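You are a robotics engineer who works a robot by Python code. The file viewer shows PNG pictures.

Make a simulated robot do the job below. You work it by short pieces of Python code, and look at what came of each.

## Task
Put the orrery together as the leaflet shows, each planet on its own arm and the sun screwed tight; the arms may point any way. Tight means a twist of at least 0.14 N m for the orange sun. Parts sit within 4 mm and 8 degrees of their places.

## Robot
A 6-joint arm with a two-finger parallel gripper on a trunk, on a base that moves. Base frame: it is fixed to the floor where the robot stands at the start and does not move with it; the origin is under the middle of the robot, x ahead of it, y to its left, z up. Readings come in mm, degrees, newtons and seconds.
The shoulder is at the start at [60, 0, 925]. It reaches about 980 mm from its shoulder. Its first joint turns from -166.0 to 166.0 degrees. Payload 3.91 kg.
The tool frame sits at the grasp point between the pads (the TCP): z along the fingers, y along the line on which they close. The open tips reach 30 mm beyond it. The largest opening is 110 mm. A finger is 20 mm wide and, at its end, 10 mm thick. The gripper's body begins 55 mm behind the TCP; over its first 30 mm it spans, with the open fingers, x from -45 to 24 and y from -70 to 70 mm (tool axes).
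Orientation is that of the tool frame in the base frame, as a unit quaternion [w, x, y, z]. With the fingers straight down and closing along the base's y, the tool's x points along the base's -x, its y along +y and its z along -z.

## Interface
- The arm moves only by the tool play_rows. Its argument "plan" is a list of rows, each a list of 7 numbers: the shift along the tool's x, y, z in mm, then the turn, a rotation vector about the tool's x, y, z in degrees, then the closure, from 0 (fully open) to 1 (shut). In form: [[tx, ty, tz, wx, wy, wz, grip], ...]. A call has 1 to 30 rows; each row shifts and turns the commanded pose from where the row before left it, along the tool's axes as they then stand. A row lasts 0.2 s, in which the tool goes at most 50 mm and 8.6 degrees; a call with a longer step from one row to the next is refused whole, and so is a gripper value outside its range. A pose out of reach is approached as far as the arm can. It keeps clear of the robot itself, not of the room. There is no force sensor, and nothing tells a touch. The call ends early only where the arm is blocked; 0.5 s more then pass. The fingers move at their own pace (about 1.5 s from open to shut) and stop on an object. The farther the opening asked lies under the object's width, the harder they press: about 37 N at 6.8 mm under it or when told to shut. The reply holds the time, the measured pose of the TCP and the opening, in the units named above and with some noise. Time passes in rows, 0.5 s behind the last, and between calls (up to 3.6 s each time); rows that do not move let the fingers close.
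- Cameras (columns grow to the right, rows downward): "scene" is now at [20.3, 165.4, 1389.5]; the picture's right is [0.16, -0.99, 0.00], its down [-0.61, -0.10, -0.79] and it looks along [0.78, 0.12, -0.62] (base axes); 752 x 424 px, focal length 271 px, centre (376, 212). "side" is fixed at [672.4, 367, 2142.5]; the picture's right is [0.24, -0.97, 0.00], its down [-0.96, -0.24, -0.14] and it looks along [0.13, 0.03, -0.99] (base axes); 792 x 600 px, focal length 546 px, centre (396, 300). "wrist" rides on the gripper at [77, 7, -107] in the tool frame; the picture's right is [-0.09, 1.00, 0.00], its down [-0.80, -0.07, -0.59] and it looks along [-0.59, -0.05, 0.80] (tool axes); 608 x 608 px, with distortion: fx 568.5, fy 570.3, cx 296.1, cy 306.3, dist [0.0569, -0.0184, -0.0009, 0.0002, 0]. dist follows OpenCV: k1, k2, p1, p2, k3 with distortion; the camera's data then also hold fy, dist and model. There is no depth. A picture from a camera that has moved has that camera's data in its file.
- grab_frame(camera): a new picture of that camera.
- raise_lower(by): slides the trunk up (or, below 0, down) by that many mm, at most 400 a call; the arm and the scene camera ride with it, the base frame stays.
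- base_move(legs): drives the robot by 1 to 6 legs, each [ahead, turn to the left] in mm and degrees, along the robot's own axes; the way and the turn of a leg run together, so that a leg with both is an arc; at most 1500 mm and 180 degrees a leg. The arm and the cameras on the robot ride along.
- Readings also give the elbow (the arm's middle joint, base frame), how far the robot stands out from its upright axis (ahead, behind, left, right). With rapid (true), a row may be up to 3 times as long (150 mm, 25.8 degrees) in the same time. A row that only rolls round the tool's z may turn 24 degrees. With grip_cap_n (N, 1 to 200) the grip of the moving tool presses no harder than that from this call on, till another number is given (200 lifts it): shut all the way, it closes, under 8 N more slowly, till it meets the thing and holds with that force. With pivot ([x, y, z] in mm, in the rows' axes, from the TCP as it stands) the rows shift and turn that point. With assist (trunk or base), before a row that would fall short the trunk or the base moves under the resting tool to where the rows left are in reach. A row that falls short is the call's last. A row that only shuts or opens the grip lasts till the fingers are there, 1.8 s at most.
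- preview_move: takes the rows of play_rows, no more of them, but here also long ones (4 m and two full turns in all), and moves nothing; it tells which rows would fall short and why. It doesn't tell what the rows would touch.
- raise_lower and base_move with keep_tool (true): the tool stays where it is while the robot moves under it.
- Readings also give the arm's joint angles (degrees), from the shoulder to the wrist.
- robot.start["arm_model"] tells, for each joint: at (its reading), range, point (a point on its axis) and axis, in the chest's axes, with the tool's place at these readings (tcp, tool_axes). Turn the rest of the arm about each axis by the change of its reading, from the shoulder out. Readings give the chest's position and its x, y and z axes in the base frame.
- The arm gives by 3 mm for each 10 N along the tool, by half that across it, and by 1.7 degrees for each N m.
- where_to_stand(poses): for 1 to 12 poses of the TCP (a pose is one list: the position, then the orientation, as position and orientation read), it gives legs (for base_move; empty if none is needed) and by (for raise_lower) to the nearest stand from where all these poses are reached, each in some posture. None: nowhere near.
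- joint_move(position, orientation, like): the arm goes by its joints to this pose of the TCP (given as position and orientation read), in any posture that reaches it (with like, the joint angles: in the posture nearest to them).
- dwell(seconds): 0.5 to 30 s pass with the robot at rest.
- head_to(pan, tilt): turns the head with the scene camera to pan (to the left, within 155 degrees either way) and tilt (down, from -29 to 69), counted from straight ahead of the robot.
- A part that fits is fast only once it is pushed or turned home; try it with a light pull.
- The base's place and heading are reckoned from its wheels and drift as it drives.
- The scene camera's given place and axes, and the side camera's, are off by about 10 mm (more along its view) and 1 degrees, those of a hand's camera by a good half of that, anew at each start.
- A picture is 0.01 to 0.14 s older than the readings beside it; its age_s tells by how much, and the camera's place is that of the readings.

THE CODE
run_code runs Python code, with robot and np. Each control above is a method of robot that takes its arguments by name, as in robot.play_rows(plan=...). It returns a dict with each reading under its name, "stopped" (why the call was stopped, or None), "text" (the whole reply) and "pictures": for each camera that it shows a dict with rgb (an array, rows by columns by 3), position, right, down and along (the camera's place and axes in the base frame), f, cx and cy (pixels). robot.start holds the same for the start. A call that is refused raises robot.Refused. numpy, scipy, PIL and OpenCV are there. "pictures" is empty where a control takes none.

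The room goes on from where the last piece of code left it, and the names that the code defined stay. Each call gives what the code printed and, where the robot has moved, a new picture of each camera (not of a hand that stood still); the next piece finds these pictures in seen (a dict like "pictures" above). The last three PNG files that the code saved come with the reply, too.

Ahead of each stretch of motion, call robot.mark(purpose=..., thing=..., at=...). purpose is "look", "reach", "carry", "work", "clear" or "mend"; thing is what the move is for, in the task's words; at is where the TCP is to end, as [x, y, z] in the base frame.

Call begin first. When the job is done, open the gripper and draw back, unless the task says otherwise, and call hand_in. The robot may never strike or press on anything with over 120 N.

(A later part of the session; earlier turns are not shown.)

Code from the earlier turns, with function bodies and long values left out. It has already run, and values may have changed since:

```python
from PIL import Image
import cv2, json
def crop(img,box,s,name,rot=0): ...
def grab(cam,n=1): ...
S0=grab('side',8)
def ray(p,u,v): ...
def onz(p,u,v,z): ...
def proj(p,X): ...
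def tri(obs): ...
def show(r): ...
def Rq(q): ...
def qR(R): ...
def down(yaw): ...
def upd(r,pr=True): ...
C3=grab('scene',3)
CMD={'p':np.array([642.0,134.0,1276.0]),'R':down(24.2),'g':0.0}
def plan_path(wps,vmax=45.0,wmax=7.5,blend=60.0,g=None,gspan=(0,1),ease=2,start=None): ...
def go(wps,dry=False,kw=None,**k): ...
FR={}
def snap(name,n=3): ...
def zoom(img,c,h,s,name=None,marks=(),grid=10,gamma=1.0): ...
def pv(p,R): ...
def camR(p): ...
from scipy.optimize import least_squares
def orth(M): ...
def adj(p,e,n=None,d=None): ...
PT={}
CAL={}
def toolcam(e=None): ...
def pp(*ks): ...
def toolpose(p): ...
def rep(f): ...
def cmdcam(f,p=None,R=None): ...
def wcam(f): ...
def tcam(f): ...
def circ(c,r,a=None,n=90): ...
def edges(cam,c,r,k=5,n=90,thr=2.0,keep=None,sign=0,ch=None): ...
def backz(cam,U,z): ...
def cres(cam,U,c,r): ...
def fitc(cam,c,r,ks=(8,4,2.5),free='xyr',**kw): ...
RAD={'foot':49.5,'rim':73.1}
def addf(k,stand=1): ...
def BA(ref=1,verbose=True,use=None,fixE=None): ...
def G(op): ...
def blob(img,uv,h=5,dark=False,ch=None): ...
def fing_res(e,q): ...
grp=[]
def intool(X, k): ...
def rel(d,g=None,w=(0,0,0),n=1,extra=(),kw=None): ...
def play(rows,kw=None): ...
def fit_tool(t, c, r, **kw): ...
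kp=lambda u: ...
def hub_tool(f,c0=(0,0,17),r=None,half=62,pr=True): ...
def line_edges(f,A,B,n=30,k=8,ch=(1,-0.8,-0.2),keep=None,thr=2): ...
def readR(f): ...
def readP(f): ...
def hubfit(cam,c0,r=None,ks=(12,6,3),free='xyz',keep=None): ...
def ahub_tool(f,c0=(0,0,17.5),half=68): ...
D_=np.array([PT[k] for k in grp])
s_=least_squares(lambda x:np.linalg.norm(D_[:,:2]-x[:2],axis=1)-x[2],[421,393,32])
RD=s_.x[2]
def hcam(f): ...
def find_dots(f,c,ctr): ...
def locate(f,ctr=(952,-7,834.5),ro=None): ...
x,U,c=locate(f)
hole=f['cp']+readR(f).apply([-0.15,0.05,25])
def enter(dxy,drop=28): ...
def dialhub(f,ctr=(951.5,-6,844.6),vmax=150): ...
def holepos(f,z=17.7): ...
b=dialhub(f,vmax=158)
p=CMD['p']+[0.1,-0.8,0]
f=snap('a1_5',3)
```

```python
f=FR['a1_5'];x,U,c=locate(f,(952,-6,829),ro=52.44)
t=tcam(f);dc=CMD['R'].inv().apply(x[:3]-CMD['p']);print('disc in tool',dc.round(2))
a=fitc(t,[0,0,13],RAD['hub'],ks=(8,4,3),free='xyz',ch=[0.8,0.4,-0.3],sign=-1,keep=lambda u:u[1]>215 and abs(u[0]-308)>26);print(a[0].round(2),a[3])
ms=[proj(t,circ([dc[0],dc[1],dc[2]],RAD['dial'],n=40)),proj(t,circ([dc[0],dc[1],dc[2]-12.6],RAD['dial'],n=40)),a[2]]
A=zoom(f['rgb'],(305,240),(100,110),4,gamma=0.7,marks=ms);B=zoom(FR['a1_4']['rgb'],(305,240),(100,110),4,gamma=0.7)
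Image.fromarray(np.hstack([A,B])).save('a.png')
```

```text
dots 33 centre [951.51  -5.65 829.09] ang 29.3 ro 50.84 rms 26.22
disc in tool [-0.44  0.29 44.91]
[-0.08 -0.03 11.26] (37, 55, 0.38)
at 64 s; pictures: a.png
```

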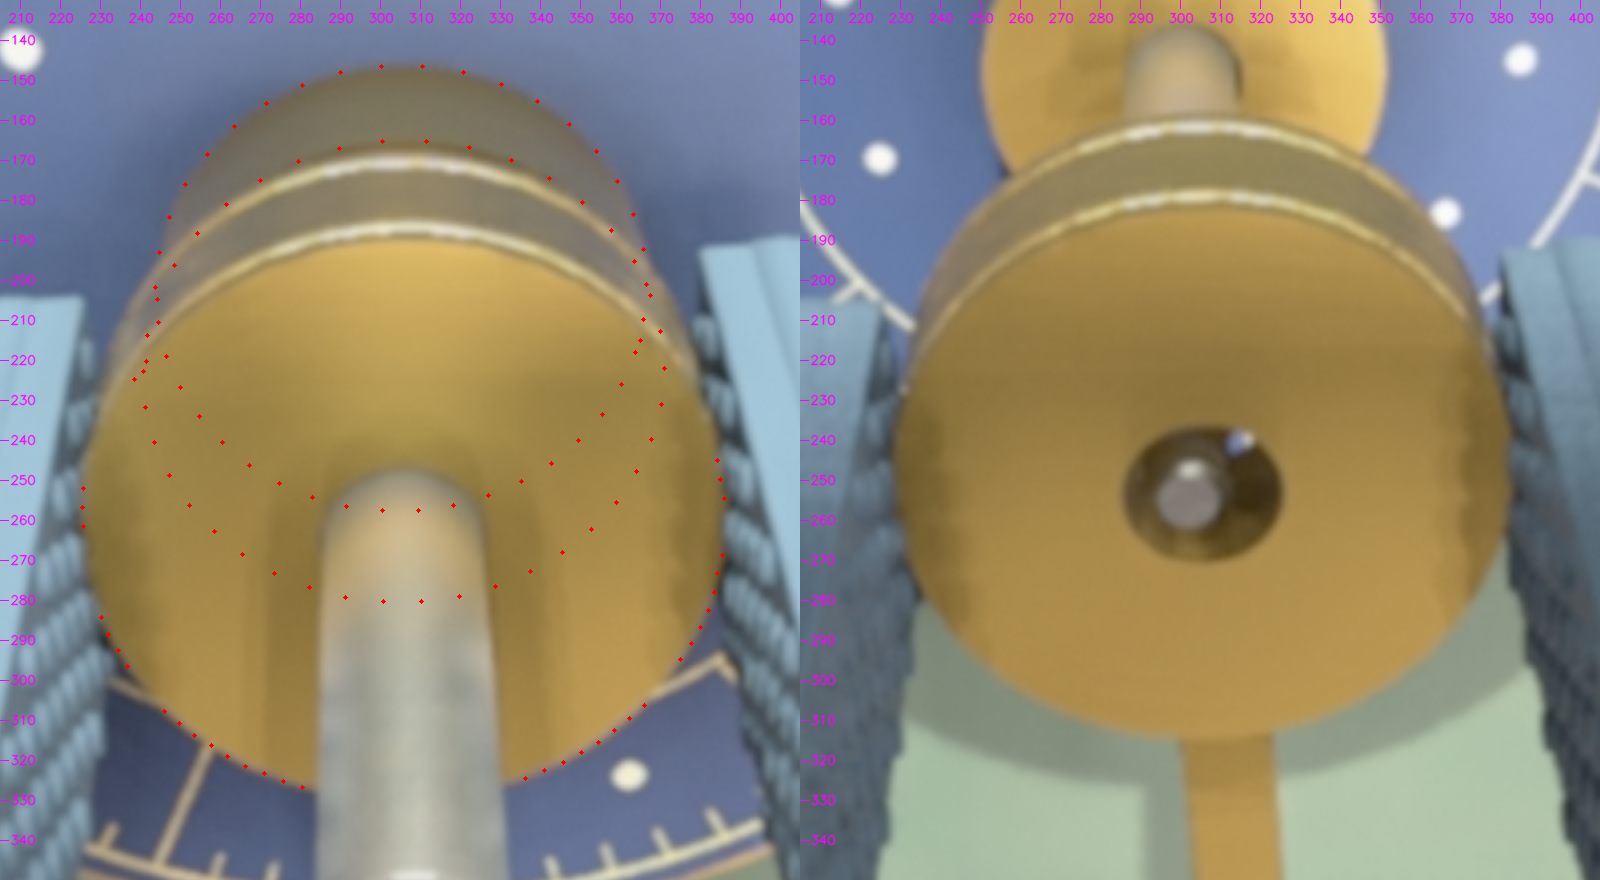

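```python
robot.mark(purpose='work',thing='longest arm',at=[951,-6,868])
r=rel([0,0,7.0],n=3); f=snap('a1_6',3);rep(f)
def gapcheck(f,z0=830):
    x,U,c=locate(f,(952,-6,z0),ro=52.44)
    t=tcam(f);dc=f['cR'].inv().apply(x[:3]-f['cp']);print('disc in tool',dc.round(2))
    a=fitc(t,[0,0,13],RAD['hub'],ks=(10,4,3),free='xyz',ch=[0.8,0.4,-0.3],sign=-1,keep=lambda u:u[1]>215 and abs(u[0]-308)>26);print('hub top',a[0].round(2),a[3],'over disc',round(dc[2]-a[0][2],2))
    return dc,a
dc,a=gapcheck(f,826);t=tcam(f)
ms=[proj(t,circ([dc[0],dc[1],dc[2]],RAD['dial'],n=40)),a[2]]
A=zoom(f['rgb'],(305,240),(100,110),4,gamma=0.7,marks=ms);B=zoom(FR['a1_5']['rgb'],(305,240),(100,110),4,gamma=0.7)
Image.fromarray(np.hstack([A,B])).save('a.png')
```

```text
t 64.8 pos [953.3, -5.2, 871.1] rpy [-1.10e-01  1.00e-02  1.01e+01] open 39.2 J [34.2, 68.7, 0.0, 61.3, -0.1, 50.1, -19.8] stop None trunk [-599.0, 11.0] base [213.3, 87.4, 24.1]
  cmd [951.1  -6.  867. ] err [2.2 0.8 4.1] [-0.11 -0.01  0.1 ]
cam-tool - cmd [ 1.82 -1.22  5.58] [-0.18 -0.08 -0.04]
dots 33 centre [955.54  -5.5  819.91] ang -210.7 ro 50.84 rms 25.72
disc in tool [-4.43 -0.27 47.09]
hub top [ 1.11  0.04 10.2 ] (32, 55, 0.41) over disc 36.89
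at 65 s; pictures: scene, wrist, side, a.png
```

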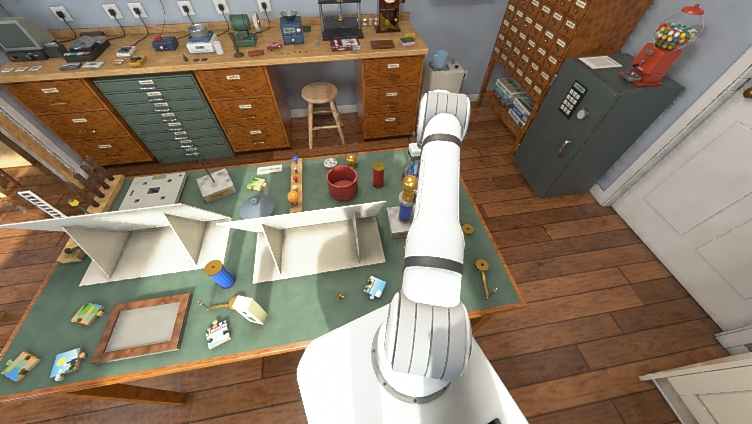

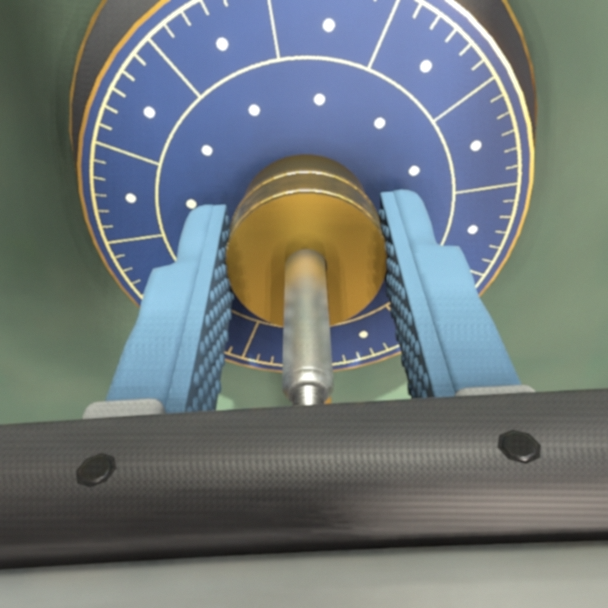

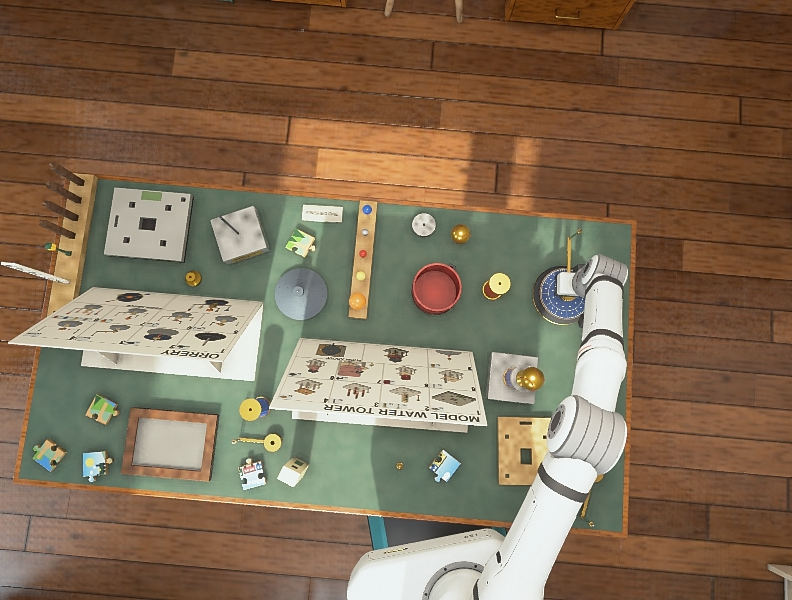

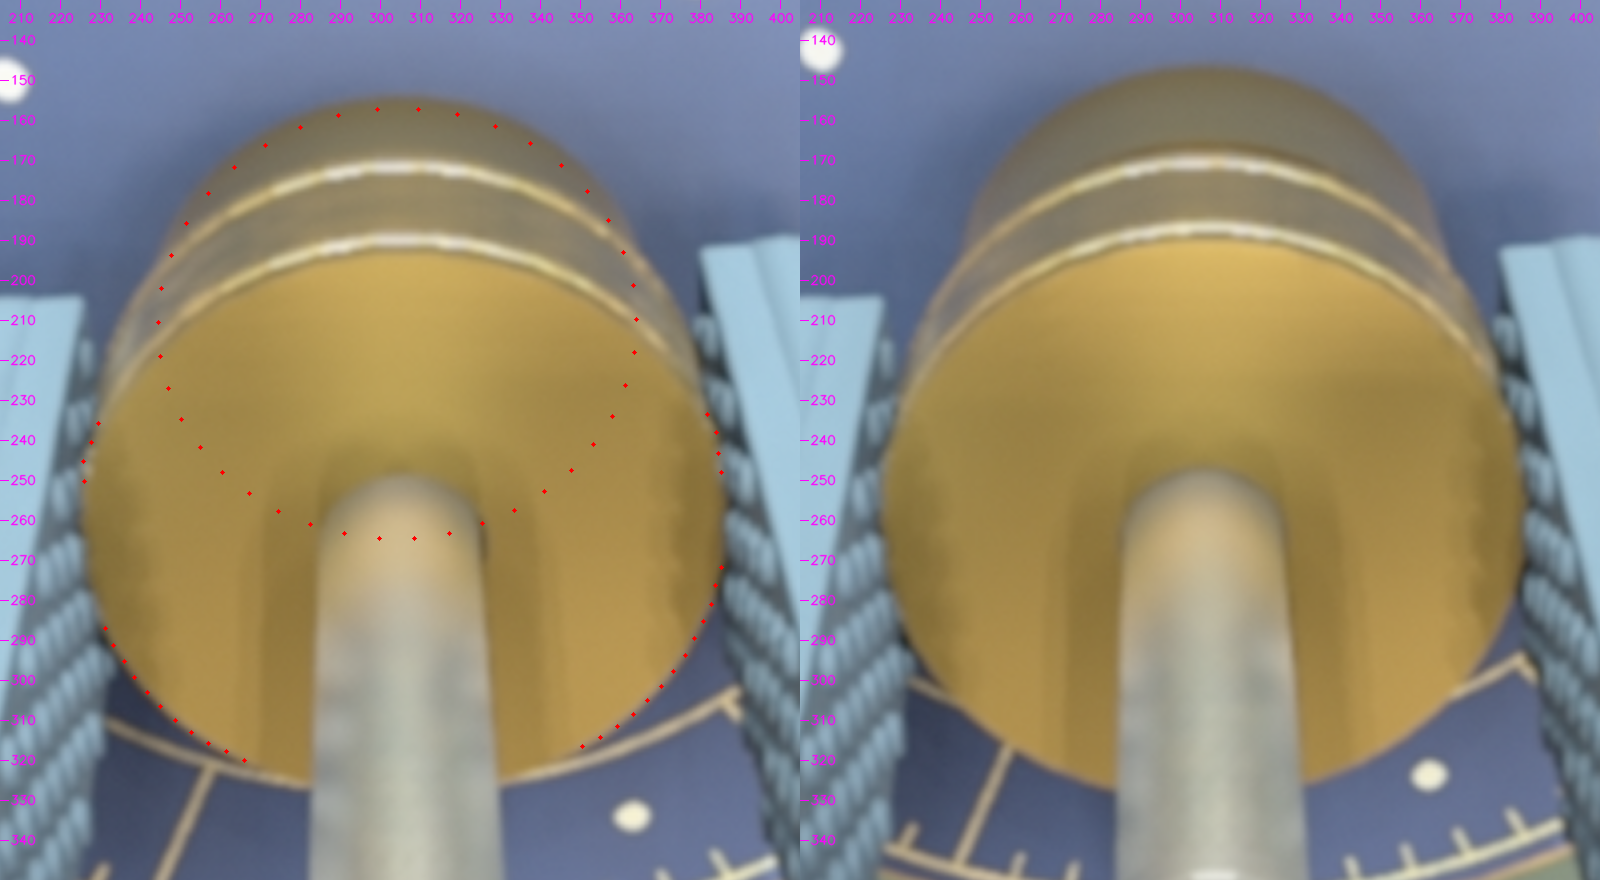

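```python
def find_dots(f,c,ctr):
    img=f['f32'];w=img.min(2);g=cv2.GaussianBlur(w,(0,0),1.5)-cv2.GaussianBlur(w,(0,0),6)
    pk=(g==cv2.dilate(g,np.ones((9,9))))&(g>20);out=[]
    an=np.linspace(0,2*np.pi,24,endpoint=False)
    for v,u in zip(*np.nonzero(pk)):
        if not(10<u<597 and 10<v<400): continue
        X=onz(c,u,v,ctr[2]);rr=np.linalg.norm(X[:2]-ctr[:2])
        ring=img[np.round(v+9*np.sin(an)).astype(int),np.round(u+9*np.cos(an)).astype(int)]
        if (ring[:,2]-ring[:,0]).min()<12 or ring[:,0].max()>0.7*img[v,u,0]: continue
        if abs(rr-RD)<5: out.append((blob(img,(u,v),7),0))
        elif abs(rr-52.4)<5: out.append((blob(img,(u,v),7),1))
    return out
for k,z in (('a1_3',831),('a1_4',830),('a1_5',829),('a1_6',827)):
    x,U,c=locate(FR[k],(952,-6,z));dc=FR[k]['cR'].inv().apply(x[:3]-FR[k]['cp']);print(k,'disc in tool',dc.round(2))
t=tcam(f)
# rim highlights of the arm's hub, in the picture with known height and now
for k in('a1_2','a1_4','a1_5','a1_6'):
    col=FR[k]['f32'][150:205,303:309].mean((1,2));pk=[i for i in range(1,len(col)-1) if col[i]>col[i-1] and col[i]>=col[i+1] and col[i]>col.mean()+15]
    print(k,[round(150+i+0.5*(col[i-1]-col[i+1])/(col[i-1]-2*col[i]+col[i+1]),2) for i in pk])
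for z in(10,11,12,13,17.7,19,23,25,27,29,31.7): print(z,proj(t,[20.4-0.15,0,z])[0,1].round(1),end='; ')
for k in('a1_3','a1_5','a1_6'):
    tt=tcam(FR[k]);a=fitc(tt,[0,0,17.7 if k=='a1_3' else 11.5],RAD['hub'],ks=(5,3),free='xyr',ch=[1,0,-1],sign=-1,keep=lambda u:u[1]>270 and abs(u[0]-308)>26);print(k,a[0].round(2),a[1],a[3])
```

```text
dots 15 centre [951.3   -5.15 831.42] ang -0.8 ro 49.47 rms 0.04
a1_3 disc in tool [  0.28   1.8  129.58]
dots 14 centre [952.87  -5.82 830.13] ang -0.7 ro 49.49 rms 0.07
a1_4 disc in tool [ -1.71  -0.92 102.87]
dots 15 centre [950.92  -5.77 830.29] ang -0.8 ro 49.48 rms 0.48
a1_5 disc in tool [ 0.16  0.27 43.71]
dots 12 centre [950.88  -6.06 828.53] ang -0.7 ro 49.5 rms 0.23
a1_6 disc in tool [ 2.500e-01 -1.000e-02  3.847e+01]
a1_2 [np.float32(179.04), np.float32(184.07), np.float32(188.12), np.float32(195.33)]
a1_4 [np.float32(152.23), np.float32(161.68), np.float32(178.88)]
a1_5 [np.float32(170.7), np.float32(186.67), np.float32(192.1)]
a1_6 [np.float32(171.66), np.float32(189.86), np.float32(195.41), np.float32(196.7)]
10 196.2; 11 194.2; 12 192.2; 13 190.3; 17.7 181.4; 19 179.0; 23 171.9; 25 168.5; 27 165.1; 29 161.8; 31.7 157.5; a1_3 [-0.08 -0.04 17.7 ] 20.024951801164665 (28, 28, 0.22)
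a1_5 [-0.51 -0.04 11.5 ] 20.0450371525501 (32, 34, 0.31)
a1_6 [-2.00e-01 -1.00e-02  1.15e+01] 20.17931716814317 (27, 34, 0.34)
at 65 s; pictures: none, as the robot has not moved
```

```python
RAD['hub']=20.1;RO=49.48
robot.mark(purpose='clear',thing='longest arm',at=[951,-6,960])
r=rel([0,0,0],g=G(58))
A2=PT['a2hub']+[0,2,0];d=PT['a2hub']-PT['a2pin'];y2=float(np.degrees(np.arctan2(d[1],d[0])));print(y2,np.linalg.norm(d[:2]))
p=CMD['p'].copy()
robot.mark(purpose='reach',thing='second-longest arm',at=[float(A2[0]),float(A2[1]),832])
wp=[([p[0],p[1],980],down(10)),([800,-115,975],down(4)),([A2[0]+5,A2[1],955],down(y2)),([A2[0],A2[1],880],down(y2))]
rows,poses=go(wp,dry=True,blend=[35,90,50])
print(np.array([p for p,R in poses]).round(0).tolist())
r=go(wp,blend=[35,90,50]);f=snap('a2_0',4);rep(f)
c=hcam(f)
a=fitc(c,A2,RAD['hub'],ks=(14,6,3),free='xyz',ch=[0.8,0.4,-0.3],sign=-1);print(a[0].round(2),a[3])
h=fitc(c,a[0],5.2,ks=(6,3),sign=1);print(h[0].round(2),h[1],h[3])
```

```text
t 65.8 pos [952.3, -5.2, 866.2] rpy [-1.10e-01  1.00e-02  1.01e+01] open 58.3 J [34.1, 68.8, 0.0, 61.5, -0.1, 49.6, -19.7] stop None trunk [-599.0, 11.0] base [213.3, 87.4, 24.1]
  cmd [951.1  -6.  867. ] err [ 1.2  0.8 -0.8] [-0.11 -0.01  0.1 ]
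-4.207144278577616 105.4565855714685
16 rows; every row is in reach
[[951.0, -6.0, 881.0], [951.0, -6.0, 909.0], [951.0, -6.0, 951.0], [929.0, -22.0, 979.0], [895.0, -46.0, 978.0], [861.0, -71.0, 977.0], [825.0, -92.0, 975.0], [787.0, -110.0, 973.0], [747.0, -123.0, 970.0], [707.0, -133.0, 967.0], [666.0, -141.0, 964.0], [624.0, -148.0, 960.0], [584.0, -156.0, 953.0], [559.0, -161.0, 922.0], [555.0, -161.0, 894.0], [554.0, -161.0, 880.0]]
t 69.5 pos [553.0, -163.1, 880.0] rpy [ 0.12 -0.23 -4.01] open 58.3 J [68.5, 42.3, 0.0, 128.0, 1.3, 9.5, -41.6] stop None trunk [-599.0, 11.0] base [213.3, 87.4, 24.1]
  rows 16 cmd [ 554.1 -160.9  880. ] err [-1.1 -2.2  0. ] [ 0.11 -0.23  0.19]
cam-tool - cmd [ 0.38 -3.7   1.02] [ 0.08 -0.25  0.2 ]
[ 555.33 -159.94  814.34] (81, 90, 0.25)
[ 555.33 -159.96  814.34] 5.082923524326032 (90, 90, 0.09)
at 69 s; pictures: scene, wrist, side
```

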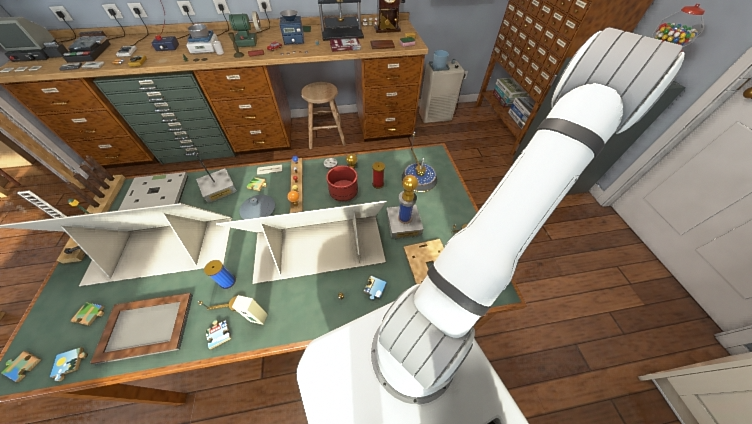

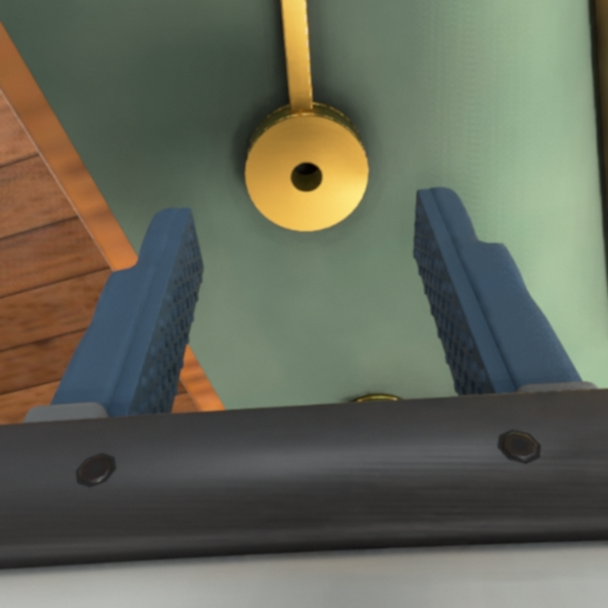

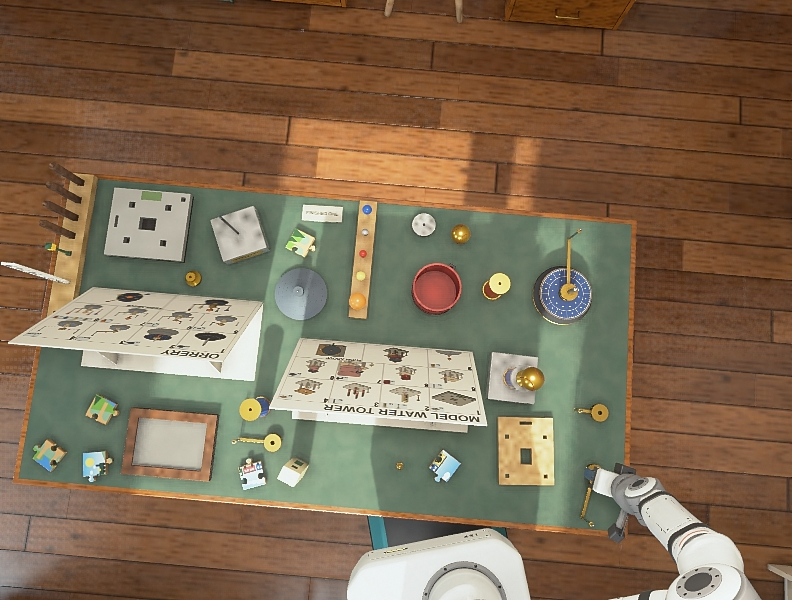

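```python
def pick_hub(name,T,z=831.3):
    r=go([([T[0],T[1],850],None),([T[0],T[1],z],None)],vmax=18,ease=1,blend=10)
    f=snap(name+'_1',3);hp,hw=holepos(f,z-T[2])
    if abs(hp[0])<3.5 and abs(hp[1])<3.5 and not r['stopped']:
        r=rel([0,0,0],g=1.0);f=snap(name+'_2',3);hp,hw=holepos(f,z-T[2])
        a=fitc(tcam(f),hp,RAD['hub'],ks=(5,3),free='xyz',ch=[0.8,0.4,-0.3],sign=-1,keep=lambda u:abs(u[0]-305)<68);print('rim',a[0].round(2),a[3])
    return hp
hp=pick_hub('a2',h[0],831.6)
```

```text
t 70.6 pos [554.2, -160.7, 830.7] rpy [ 0.12 -0.23 -4.01] open 58.3 J [68.1, 50.0, 0.0, 125.7, 2.6, 4.3, -42.5] stop None trunk [-599.0, 11.0] base [213.3, 87.4, 24.1]
  rows 4 cmd [ 555.3 -160.   831.6] err [-1.1 -0.7 -0.9] [ 0.11 -0.23  0.19]
hole in tool [-0.34 -1.35 17.26] 5.19 (90, 90, 0.12) world [ 555.68 -161.3   807.34]
t 71.8 pos [554.6, -160.8, 831.2] rpy [ 0.01 -0.23 -4.01] open 39.1 J [68.1, 49.9, 0.0, 125.7, 2.1, 4.3, -42.1] stop None trunk [-599.0, 11.0] base [213.3, 87.5, 24.1]
  cmd [ 555.3 -160.   831.6] err [-0.7 -0.8 -0.4] [-0.01 -0.23  0.19]
hole in tool [ 0.57  0.03 17.26] 5.17 (90, 90, 0.13) world [ 554.87 -159.89  807.34]
rim [ 3.03  0.17 14.26] (58, 58, 0.31)
at 72 s; pictures: scene, wrist, side
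```

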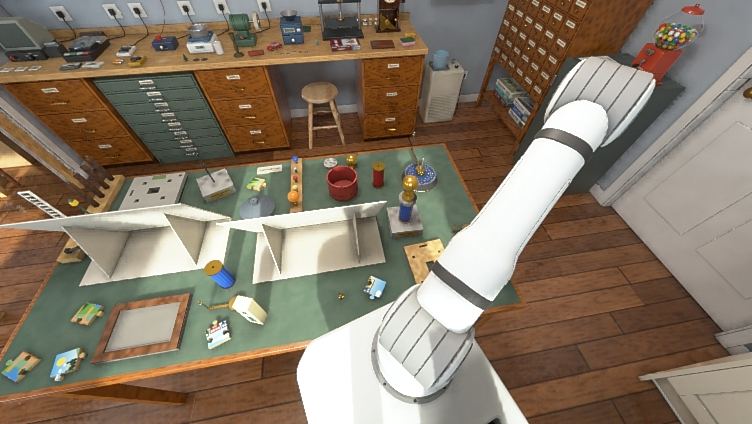

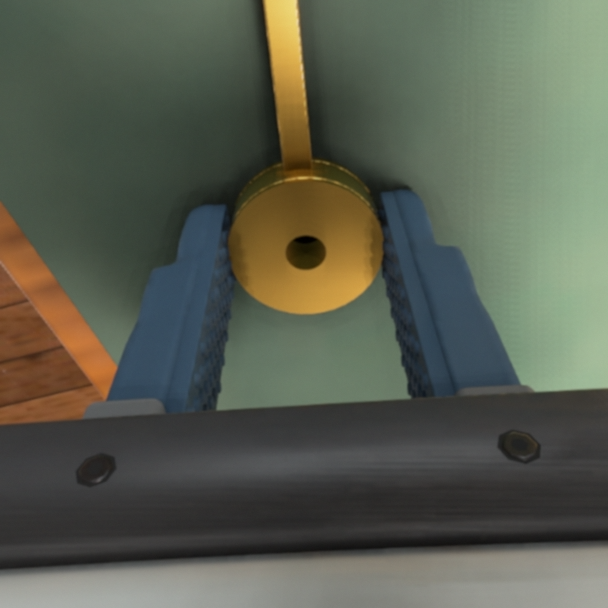

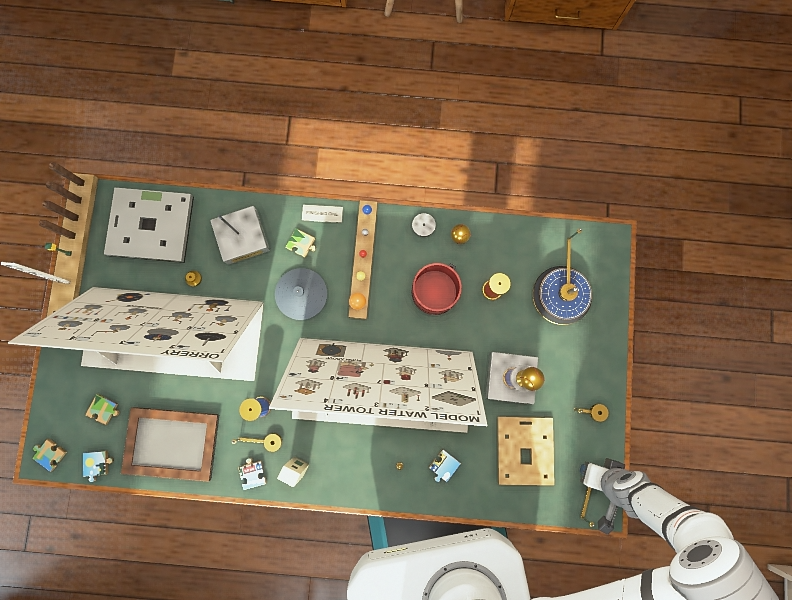

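```python
SH=np.array([951.7,-6.0,916.0]);YW=70
tgt=SH-down(YW).apply([0.4,0,0]);tgt[2]=960
p=CMD['p'].copy()
wp=[([p[0],p[1],975],down(-2)),([790,-125,995],down(32)),([tgt[0],tgt[1],1000],down(YW)),(tgt,down(YW))]
robot.mark(purpose='carry',thing='second-longest arm',at=[float(tgt[0]),float(tgt[1]),890])
r=go(wp,blend=[60,90,28],vmax=32,wmax=7); f=snap('a2_3',4);rep(f)
hp,hw=holepos(f,17.5)
x,U,c=locate(f,(952,-6,831),ro=RO)
zoom(f['rgb'],(305,160),(180,160),3,'a.png',marks=[U],grid=20);
```

```text
t 76.5 pos [949.3, -5.3, 959.4] rpy [-1.600e-01 -3.000e-02  7.021e+01] open 39.1 J [34.1, 59.5, 0.0, 65.1, 0.0, 55.2, -80.1] stop None trunk [-599.0, 11.0] base [213.3, 87.5, 24.1]
  rows 21 cmd [951.8  -5.6 960. ] err [-2.5  0.3 -0.6] [-0.03 -0.16  0.21]
cam-tool - cmd [-3.64 -0.99  0.28] [-0.02 -0.18  0.15]
hole in tool [ 0.41  0.02 17.5 ] 5.19 (71, 88, 0.17) world [951.75  -6.01 935.5 ]
dots 10 centre [954.77  -6.79 832.26] ang -0.9 ro 50.84 rms 0.12
at 76 s; pictures: scene, wrist, side, a.png
```

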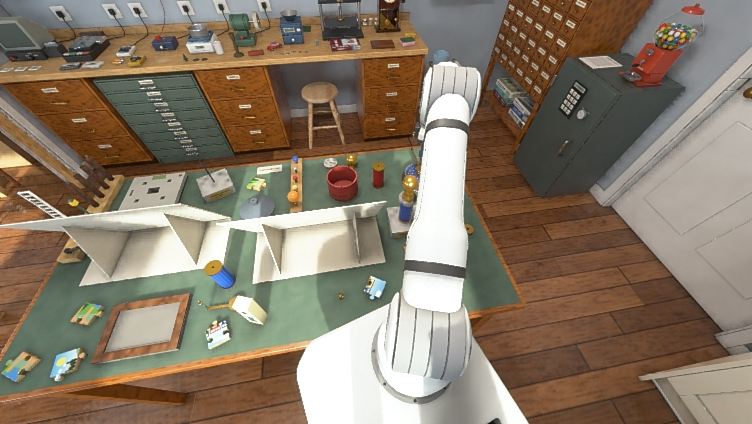

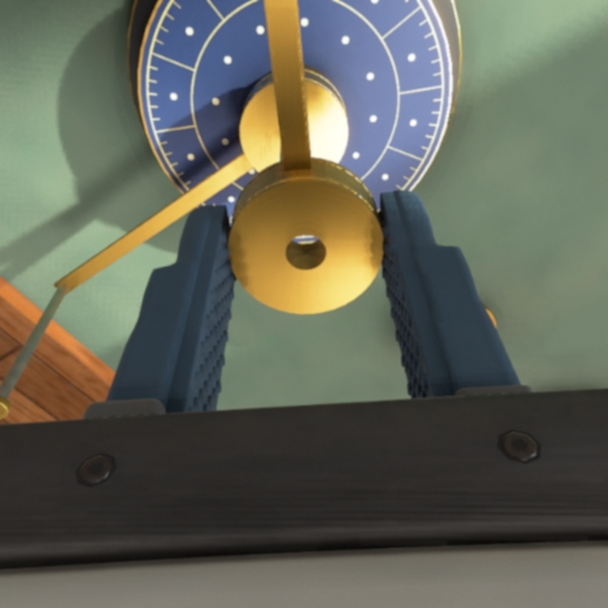

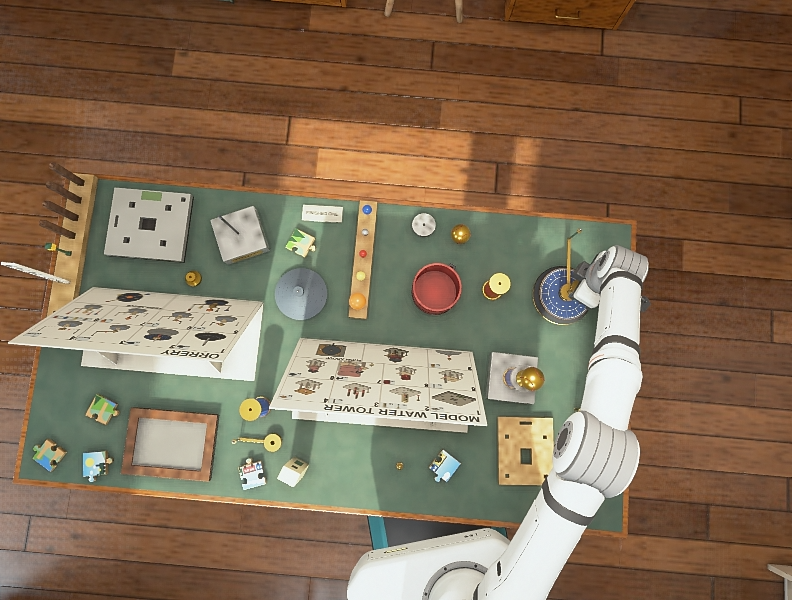

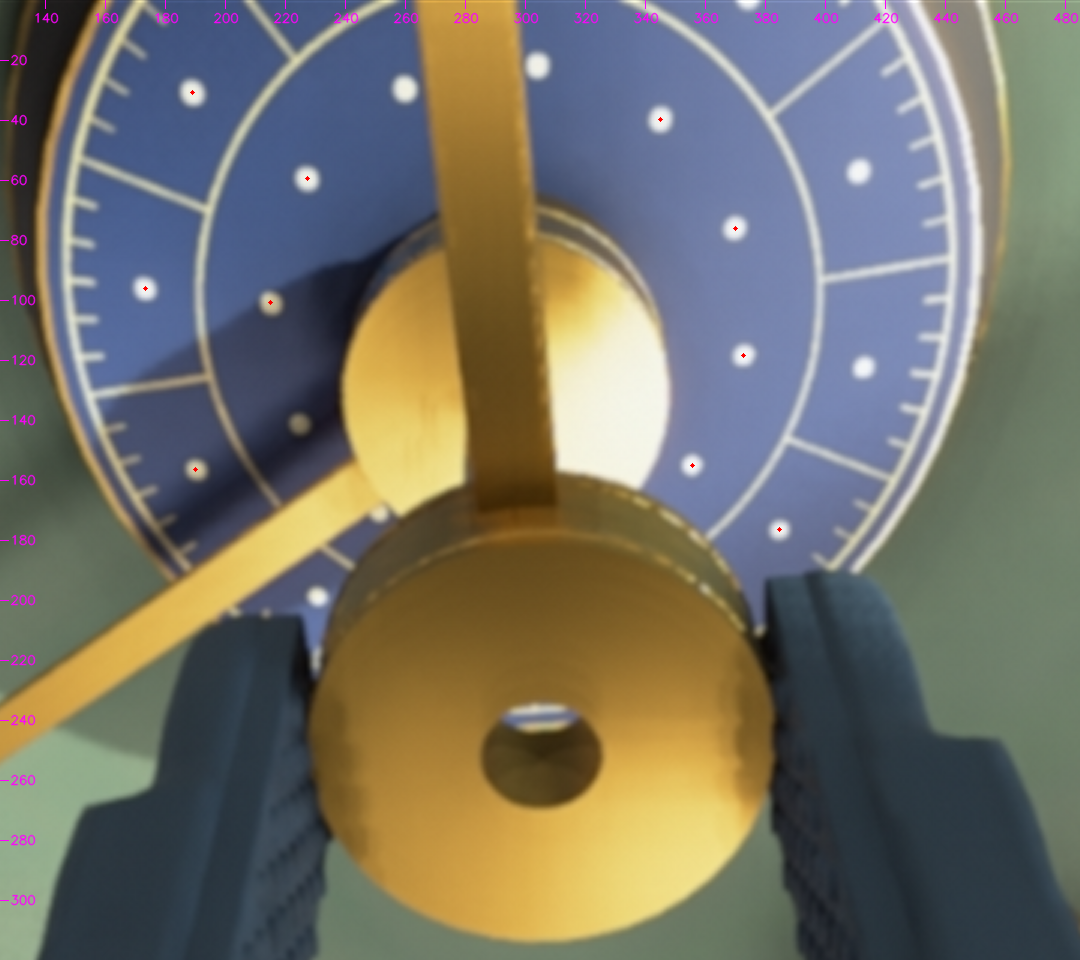

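```python
def stage(name,zc=831.5,zh=17.5):
    f=snap(name,3);rep(f);hp,hw=holepos(f,zh);x,U,c=locate(f,(952.5,-6,zc),ro=RO);d=x[:2]-hw[:2];print('offset to shaft',d.round(2));return f,d,x
p=CMD['p']+[3.0,-0.8,0]
r=go([(p+[0,0,-7],None),(p+[0,0,-19],None)],vmax=7,ease=1,blend=2)
f,d,x=stage('a2_4')
zoom(f['rgb'],(305,245),(80,75),5,'a.png',gamma=0.8);
```

```text
t 77.6 pos [953.4, -6.1, 940.7] rpy [-1.600e-01 -3.000e-02  7.021e+01] open 39.1 J [34.2, 61.8, 0.0, 63.5, 0.0, 54.5, -80.1] stop None trunk [-599.0, 11.0] base [213.3, 87.5, 24.1]
  rows 4 cmd [954.8  -6.4 941. ] err [-1.4  0.3 -0.3] [-0.03 -0.16  0.21]
cam-tool - cmd [-1.74 -1.64  0.38] [ 0.01 -0.11  0.14]
hole in tool [ 0.46  0.02 17.5 ] 5.21 (74, 79, 0.12) world [954.72  -6.85 916.5 ]
dots 13 centre [953.77  -5.78 832.34] ang -0.9 ro 50.84 rms 0.15
offset to shaft [-0.95  1.07]
at 78 s; pictures: scene, wrist, side, a.png
```

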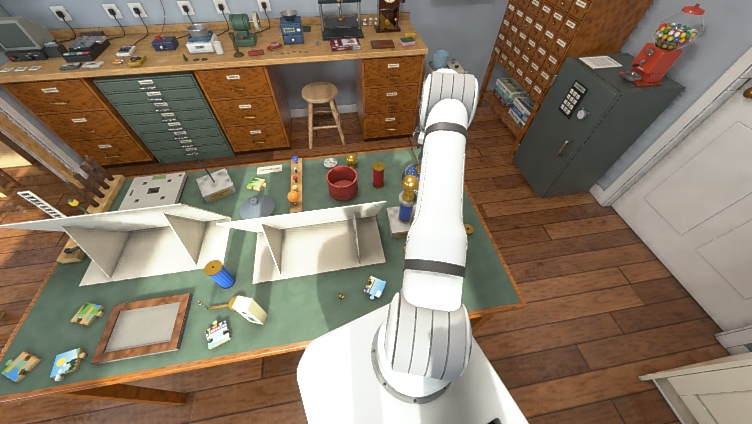

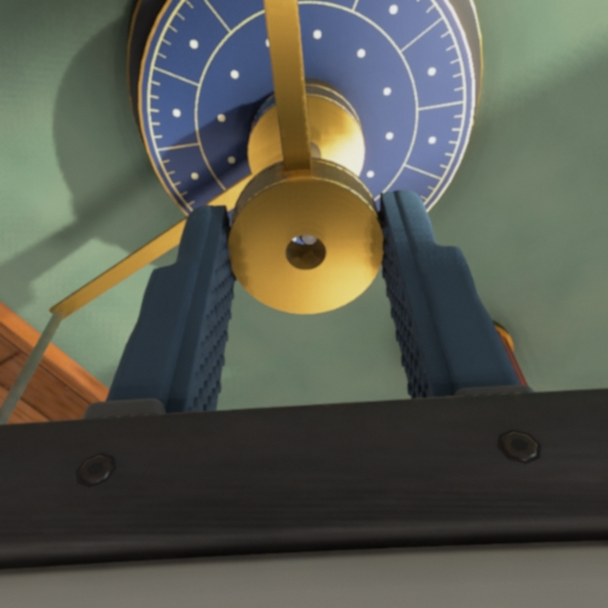

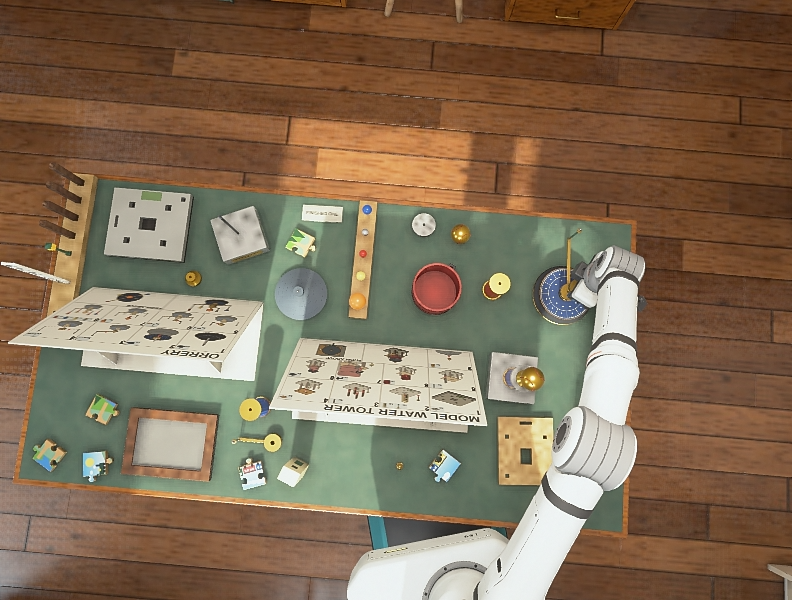

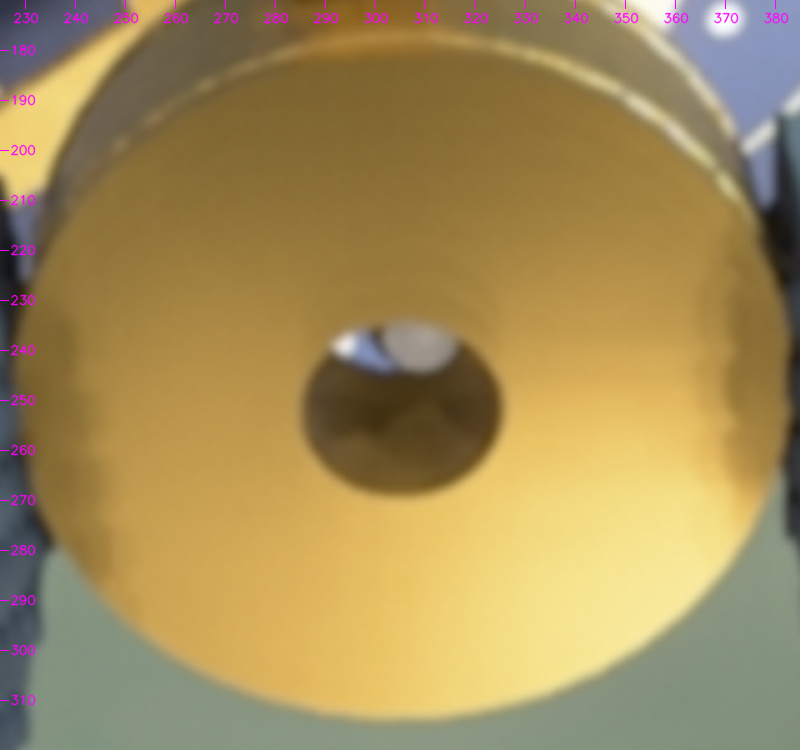

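```python
def slide(dxy,zend,pre=(-0.6,-1.6,-2.5,-3.5,-5)):
    R=CMD['R'];g=CMD['g'];st=[np.array([dxy[0],dxy[1],pre[0]])]+[np.array([0,0,z]) for z in pre[1:]]
    rest=CMD['p'][2]+sum(pre)-zend
    if rest>0:
        n=max(1,int(np.ceil(rest/9+0.7)));w=np.ones(n);w[-1]=0.4;w*=rest/w.sum()
        st+=[np.array([0,0,-z]) for z in w]
    return play([list(R.inv().apply(s_))+[0,0,0,g] for s_ in st])
def seat(name,zc=830):
    f=snap(name,3);rep(f);x,U,c=locate(f,(952.5,-6,zc),ro=RO);dc=f['cR'].inv().apply(x[:3]-f['cp']);print('disc in tool',dc.round(2))
    a=fitc(tcam(f),[dc[0],dc[1],17],RAD['hub'],ks=(12,5,3),free='xyr',ch=[1,0,-1],sign=-1,keep=lambda u:u[1]>268 and abs(u[0]-308)>26)
    Uu=a[2];s_=least_squares(lambda z:cres(tcam(f),Uu,[dc[0],dc[1],z[0]],20.05),[17.],loss='cauchy');print('hub top tool z',s_.x.round(2),a[3],'over disc',(dc[2]-s_.x).round(2))
    return f,dc
r=slide((-0.9,0.9),888.0)
f,dc=seat('a2_5')
```

```text
t 80.0 pos [952.1, -6.5, 891.8] rpy [-7.000e-02 -9.000e-02  7.021e+01] open 39.1 J [34.2, 66.7, 0.0, 61.9, 0.0, 51.4, -80.1] stop None trunk [-599.0, 11.0] base [213.3, 87.5, 24.1]
  cmd [953.9  -5.5 888. ] err [-1.8 -1.   3.8] [ 0.07 -0.09  0.21]
cam-tool - cmd [-2.64 -2.02  3.03] [0.05 0.05 0.04]
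dots 12 centre [953.33  -5.21 828.94] ang -0.9 ro 50.84 rms 0.15
disc in tool [-0.08  0.68 59.06]
hub top tool z [17.78] (28, 28, 0.27) over disc [41.28]
at 80 s; pictures: scene, wrist, side
```

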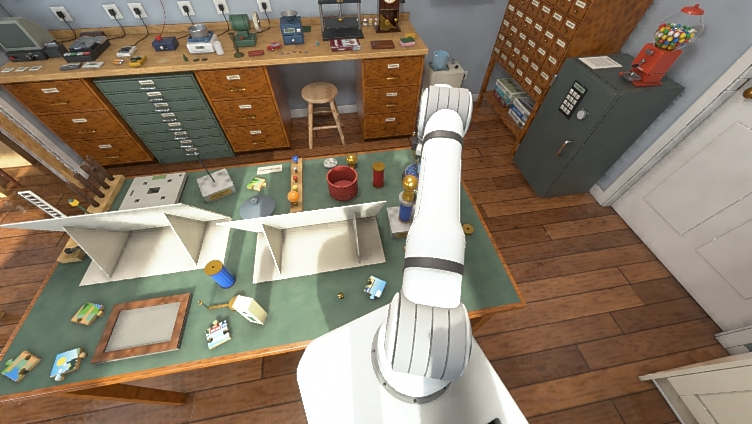

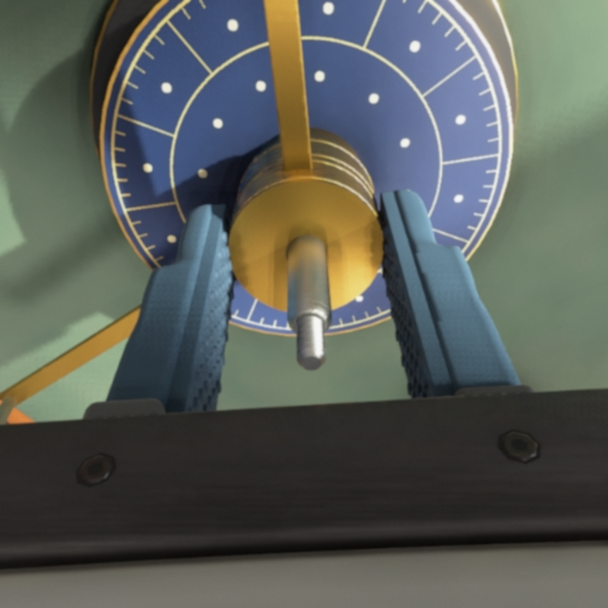

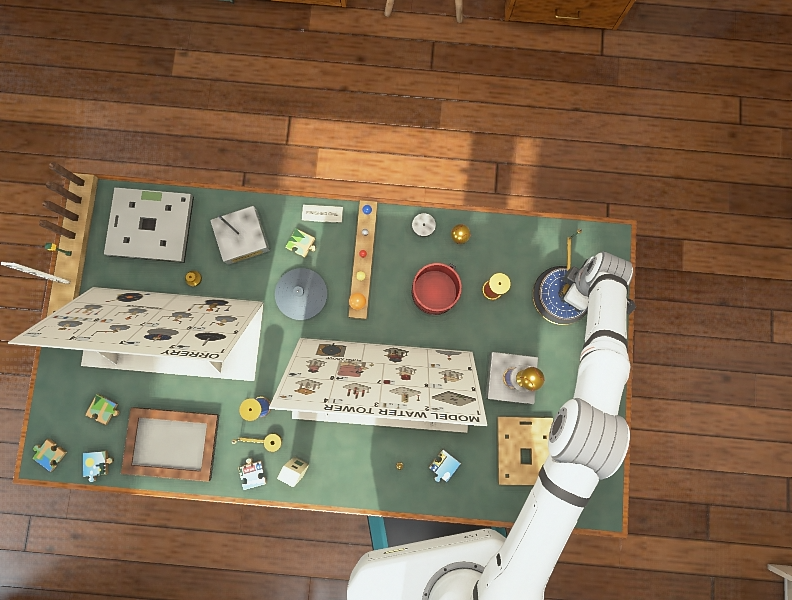

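```python
cS=CAL['cams']['S0'];cC=CAL['cams']['C0']
A3=onz(cS,*blob(S0['f32'],(272,442.4),4,dark=True),814);print('a3 hub',A3.round(1),'pin',PT['a3pin'].round(1),'col',PT['bluecol'].round(1))
c3=adj(C3,CAL['E']['scene'])
print('house corners',tri([(cS,276.4,478),(c3,231.5,306)]),tri([(cS,292.7,487),(c3,246.8,309.5)]),tri([(cS,283,465.5),(c3,237.5,294.7)]),tri([(cS,300,473.5),(c3,252.5,297.7)]))
print('col',tri([(cS,249.9,409.1),(c3,212.6,266.6)]))
HZ=924
H=np.array([onz(cS,*uv,HZ)[:2] for uv in[(283,465.5),(300,473.5),(292.7,487),(276.4,478)]]);print(H.round(1))
print('foot of house',[onz(cS,*uv,800)[:2].round(1) for uv in[(294.3,456.5),(309.3,464)]])
def poly_pts(Pn,n=40): return np.concatenate([np.linspace(Pn[i],Pn[(i+1)%len(Pn)],n) for i in range(len(Pn))])
HP=poly_pts(H);CP=circ(PT['bluecol'],28)[:,:2]
def boxd(P,x0,x1,y0,y1):
    dx=np.maximum(x0-P[:,0],P[:,0]-x1);dy=np.maximum(y0-P[:,1],P[:,1]-y1)
    return np.min(np.where((dx<0)&(dy<0),np.maximum(dx,dy),np.hypot(np.maximum(dx,0),np.maximum(dy,0))))
d=PT['a3pin']-A3;rod=np.degrees(np.arctan2(d[1],d[0]));print('rod',rod,np.linalg.norm(d[:2]))
for yaw in list(range(40,170,10))+list(range(-140,-10,10)):
    Ri=down(yaw).inv();tl=lambda P:Ri.apply(np.c_[P-A3[:2],np.zeros(len(P))])
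    print(yaw,'body-house %.0f body-col %.0f cam-house %.0f fingers-house %.0f'%(boxd(tl(HP),-45,24,-70,70),boxd(tl(CP),-45,24,-70,70),boxd(tl(HP),24,110,-20,34),boxd(tl(HP),-10,10,-45,45)),'rod off axis %.0f'%((rod-yaw+90)%180-90))
zoom(seen['side']['rgb'],(600,290),(60,50),8,'a.png');
```

```text
a3 hub [445.1 591.9 814. ] pin [434.6 670.1 860. ] col [518.1 642.9 898. ]
house corners (array([395.11361884, 542.09376874, 924.76436618]), [1.4, 1.4]) (array([385.60060733, 502.70653475, 924.83019943]), [2.1, 2.1]) (array([423.49994549, 535.13808207, 925.37200903]), [1.3, 1.3]) (array([415.59284808, 495.59258974, 924.32871488]), [1.2, 1.2])
col (array([517.92217404, 643.45903286, 895.20845353]), [1.0, 1.0])
[[422.5 536.5]
 [414.9 496.7]
 [384.2 504.7]
 [394.1 543.5]]
foot of house [array([423.7, 534.5]), array([415.2, 495.5])]
rod 97.62678648084268 78.86440898541818
40 body-house 29 body-col 16 cam-house -16 fingers-house 43 rod off axis 58
50 body-house 33 body-col 13 cam-house -27 fingers-house 47 rod off axis 48
60 body-house 35 body-col 8 cam-house -27 fingers-house 49 rod off axis 38
70 body-house 36 body-col -0 cam-house -27 fingers-house 50 rod off axis 28
80 body-house 33 body-col -10 cam-house -21 fingers-house 47 rod off axis 18
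90 body-house 24 body-col -15 cam-house -11 fingers-house 39 rod off axis 8
100 body-house 15 body-col -16 cam-house -2 fingers-house 32 rod off axis -2
110 body-house 4 body-col -12 cam-house 6 fingers-house 26 rod off axis -12
120 body-house -4 body-col -9 cam-house 13 fingers-house 21 rod off axis -22
130 body-house -8 body-col -9 cam-house 19 fingers-house 17 rod off axis -32
140 body-house -10 body-col -10 cam-house 24 fingers-house 14 rod off axis -42
150 body-house -11 body-col -7 cam-house 30 fingers-house 14 rod off axis -52
160 body-house -10 body-col -1 cam-house 37 fingers-house 15 rod off axis -62
-140 body-house 8 body-col 37 cam-house 77 fingers-house 43 rod off axis 58
-130 body-house 12 body-col 34 cam-house 81 fingers-house 47 rod off axis 48
-120 body-house 14 body-col 29 cam-house 83 fingers-house 49 rod off axis 38
-110 body-house 15 body-col 21 cam-house 84 fingers-house 50 rod off axis 28
-100 body-house 12 body-col 11 cam-house 82 fingers-house 47 rod off axis 18
-90 body-house 3 body-col -1 cam-house 78 fingers-house 39 rod off axis 8
-80 body-house -6 body-col -7 cam-house 73 fingers-house 32 rod off axis -2
-70 body-house -12 body-col -10 cam-house 68 fingers-house 26 rod off axis -12
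-60 body-house -15 body-col -9 cam-house 63 fingers-house 21 rod off axis -22
-50 body-house -17 body-col -9 cam-house 57 fingers-house 17 rod off axis -32
-40 body-house -13 body-col -12 cam-house 52 fingers-house 14 rod off axis -42
-30 body-house -11 body-col -16 cam-house 47 fingers-house 14 rod off axis -52
-20 body-house -10 body-col -15 cam-house 42 fingers-house 15 rod off axis -62
at 80 s; pictures: a.png
```

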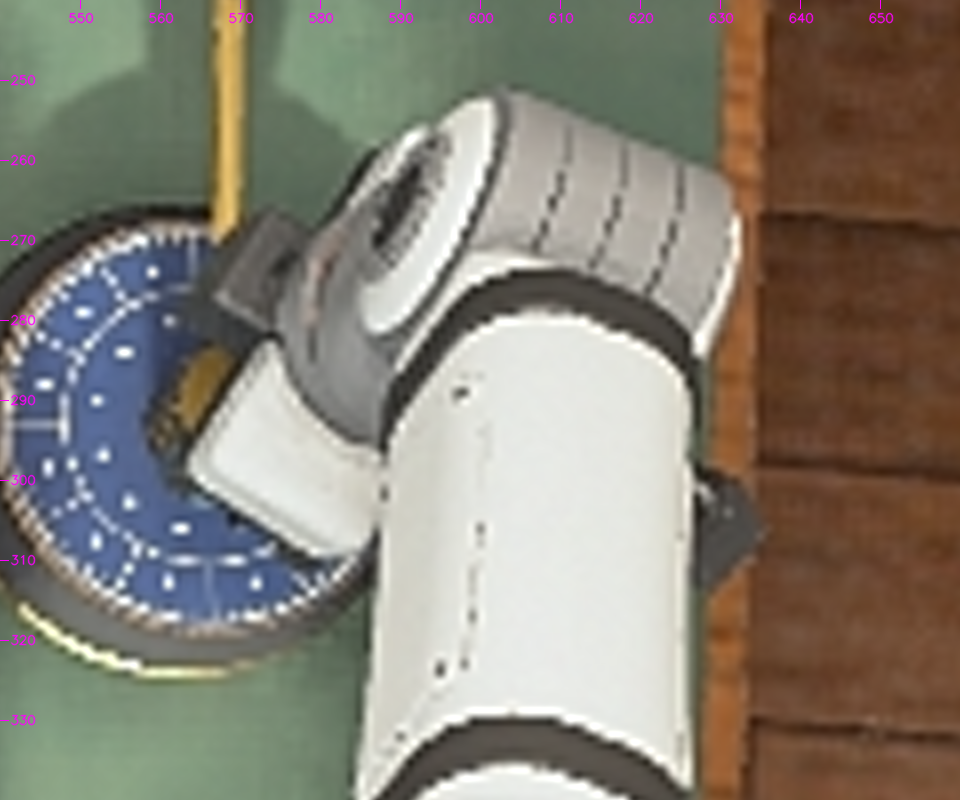

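```python
p=CMD['p'].copy();Y3=238
wp=[([p[0],p[1],950],down(70)),([900,40,1140],down(100)),([660,320,1140],down(175)),([A3[0]-15,A3[1]-2,1140],down(Y3)),([A3[0]-12,A3[1]-2,960],down(Y3)),([A3[0],A3[1],895],down(Y3))]
kw_=dict(blend=[25,70,50,45,30],vmax=49,wmax=8.4,ease=1)
rows,poses=go(wp,dry=True,**kw_)
print([(*p_.round(0).astype(int).tolist(),int((R*down(0).inv()).as_euler('xyz',degrees=True)[2]%360)) for p_,R in poses])
```

```text
28 rows; every row is in reach
[(954, -6, 912, 70), (951, -3, 959, 70), (939, 7, 1003, 78), (926, 18, 1048, 85), (912, 30, 1093, 92), (889, 54, 1128, 99), (871, 74, 1138, 108), (847, 102, 1140, 116), (820, 133, 1140, 125), (793, 165, 1140, 133), (766, 196, 1140, 141), (740, 227, 1140, 150), (713, 258, 1140, 158), (686, 289, 1140, 166), (660, 320, 1140, 175), (629, 356, 1140, 183), (599, 392, 1140, 191), (568, 428, 1140, 200), (538, 464, 1140, 208), (507, 500, 1140, 216), (477, 535, 1140, 225), (449, 568, 1138, 233), (432, 588, 1113, 238), (431, 590, 1065, 238), (432, 590, 1016, 238), (434, 590, 967, 238), (441, 591, 919, 238), (445, 592, 895, 238)]
at 80 s; pictures: scene, wrist, side
```

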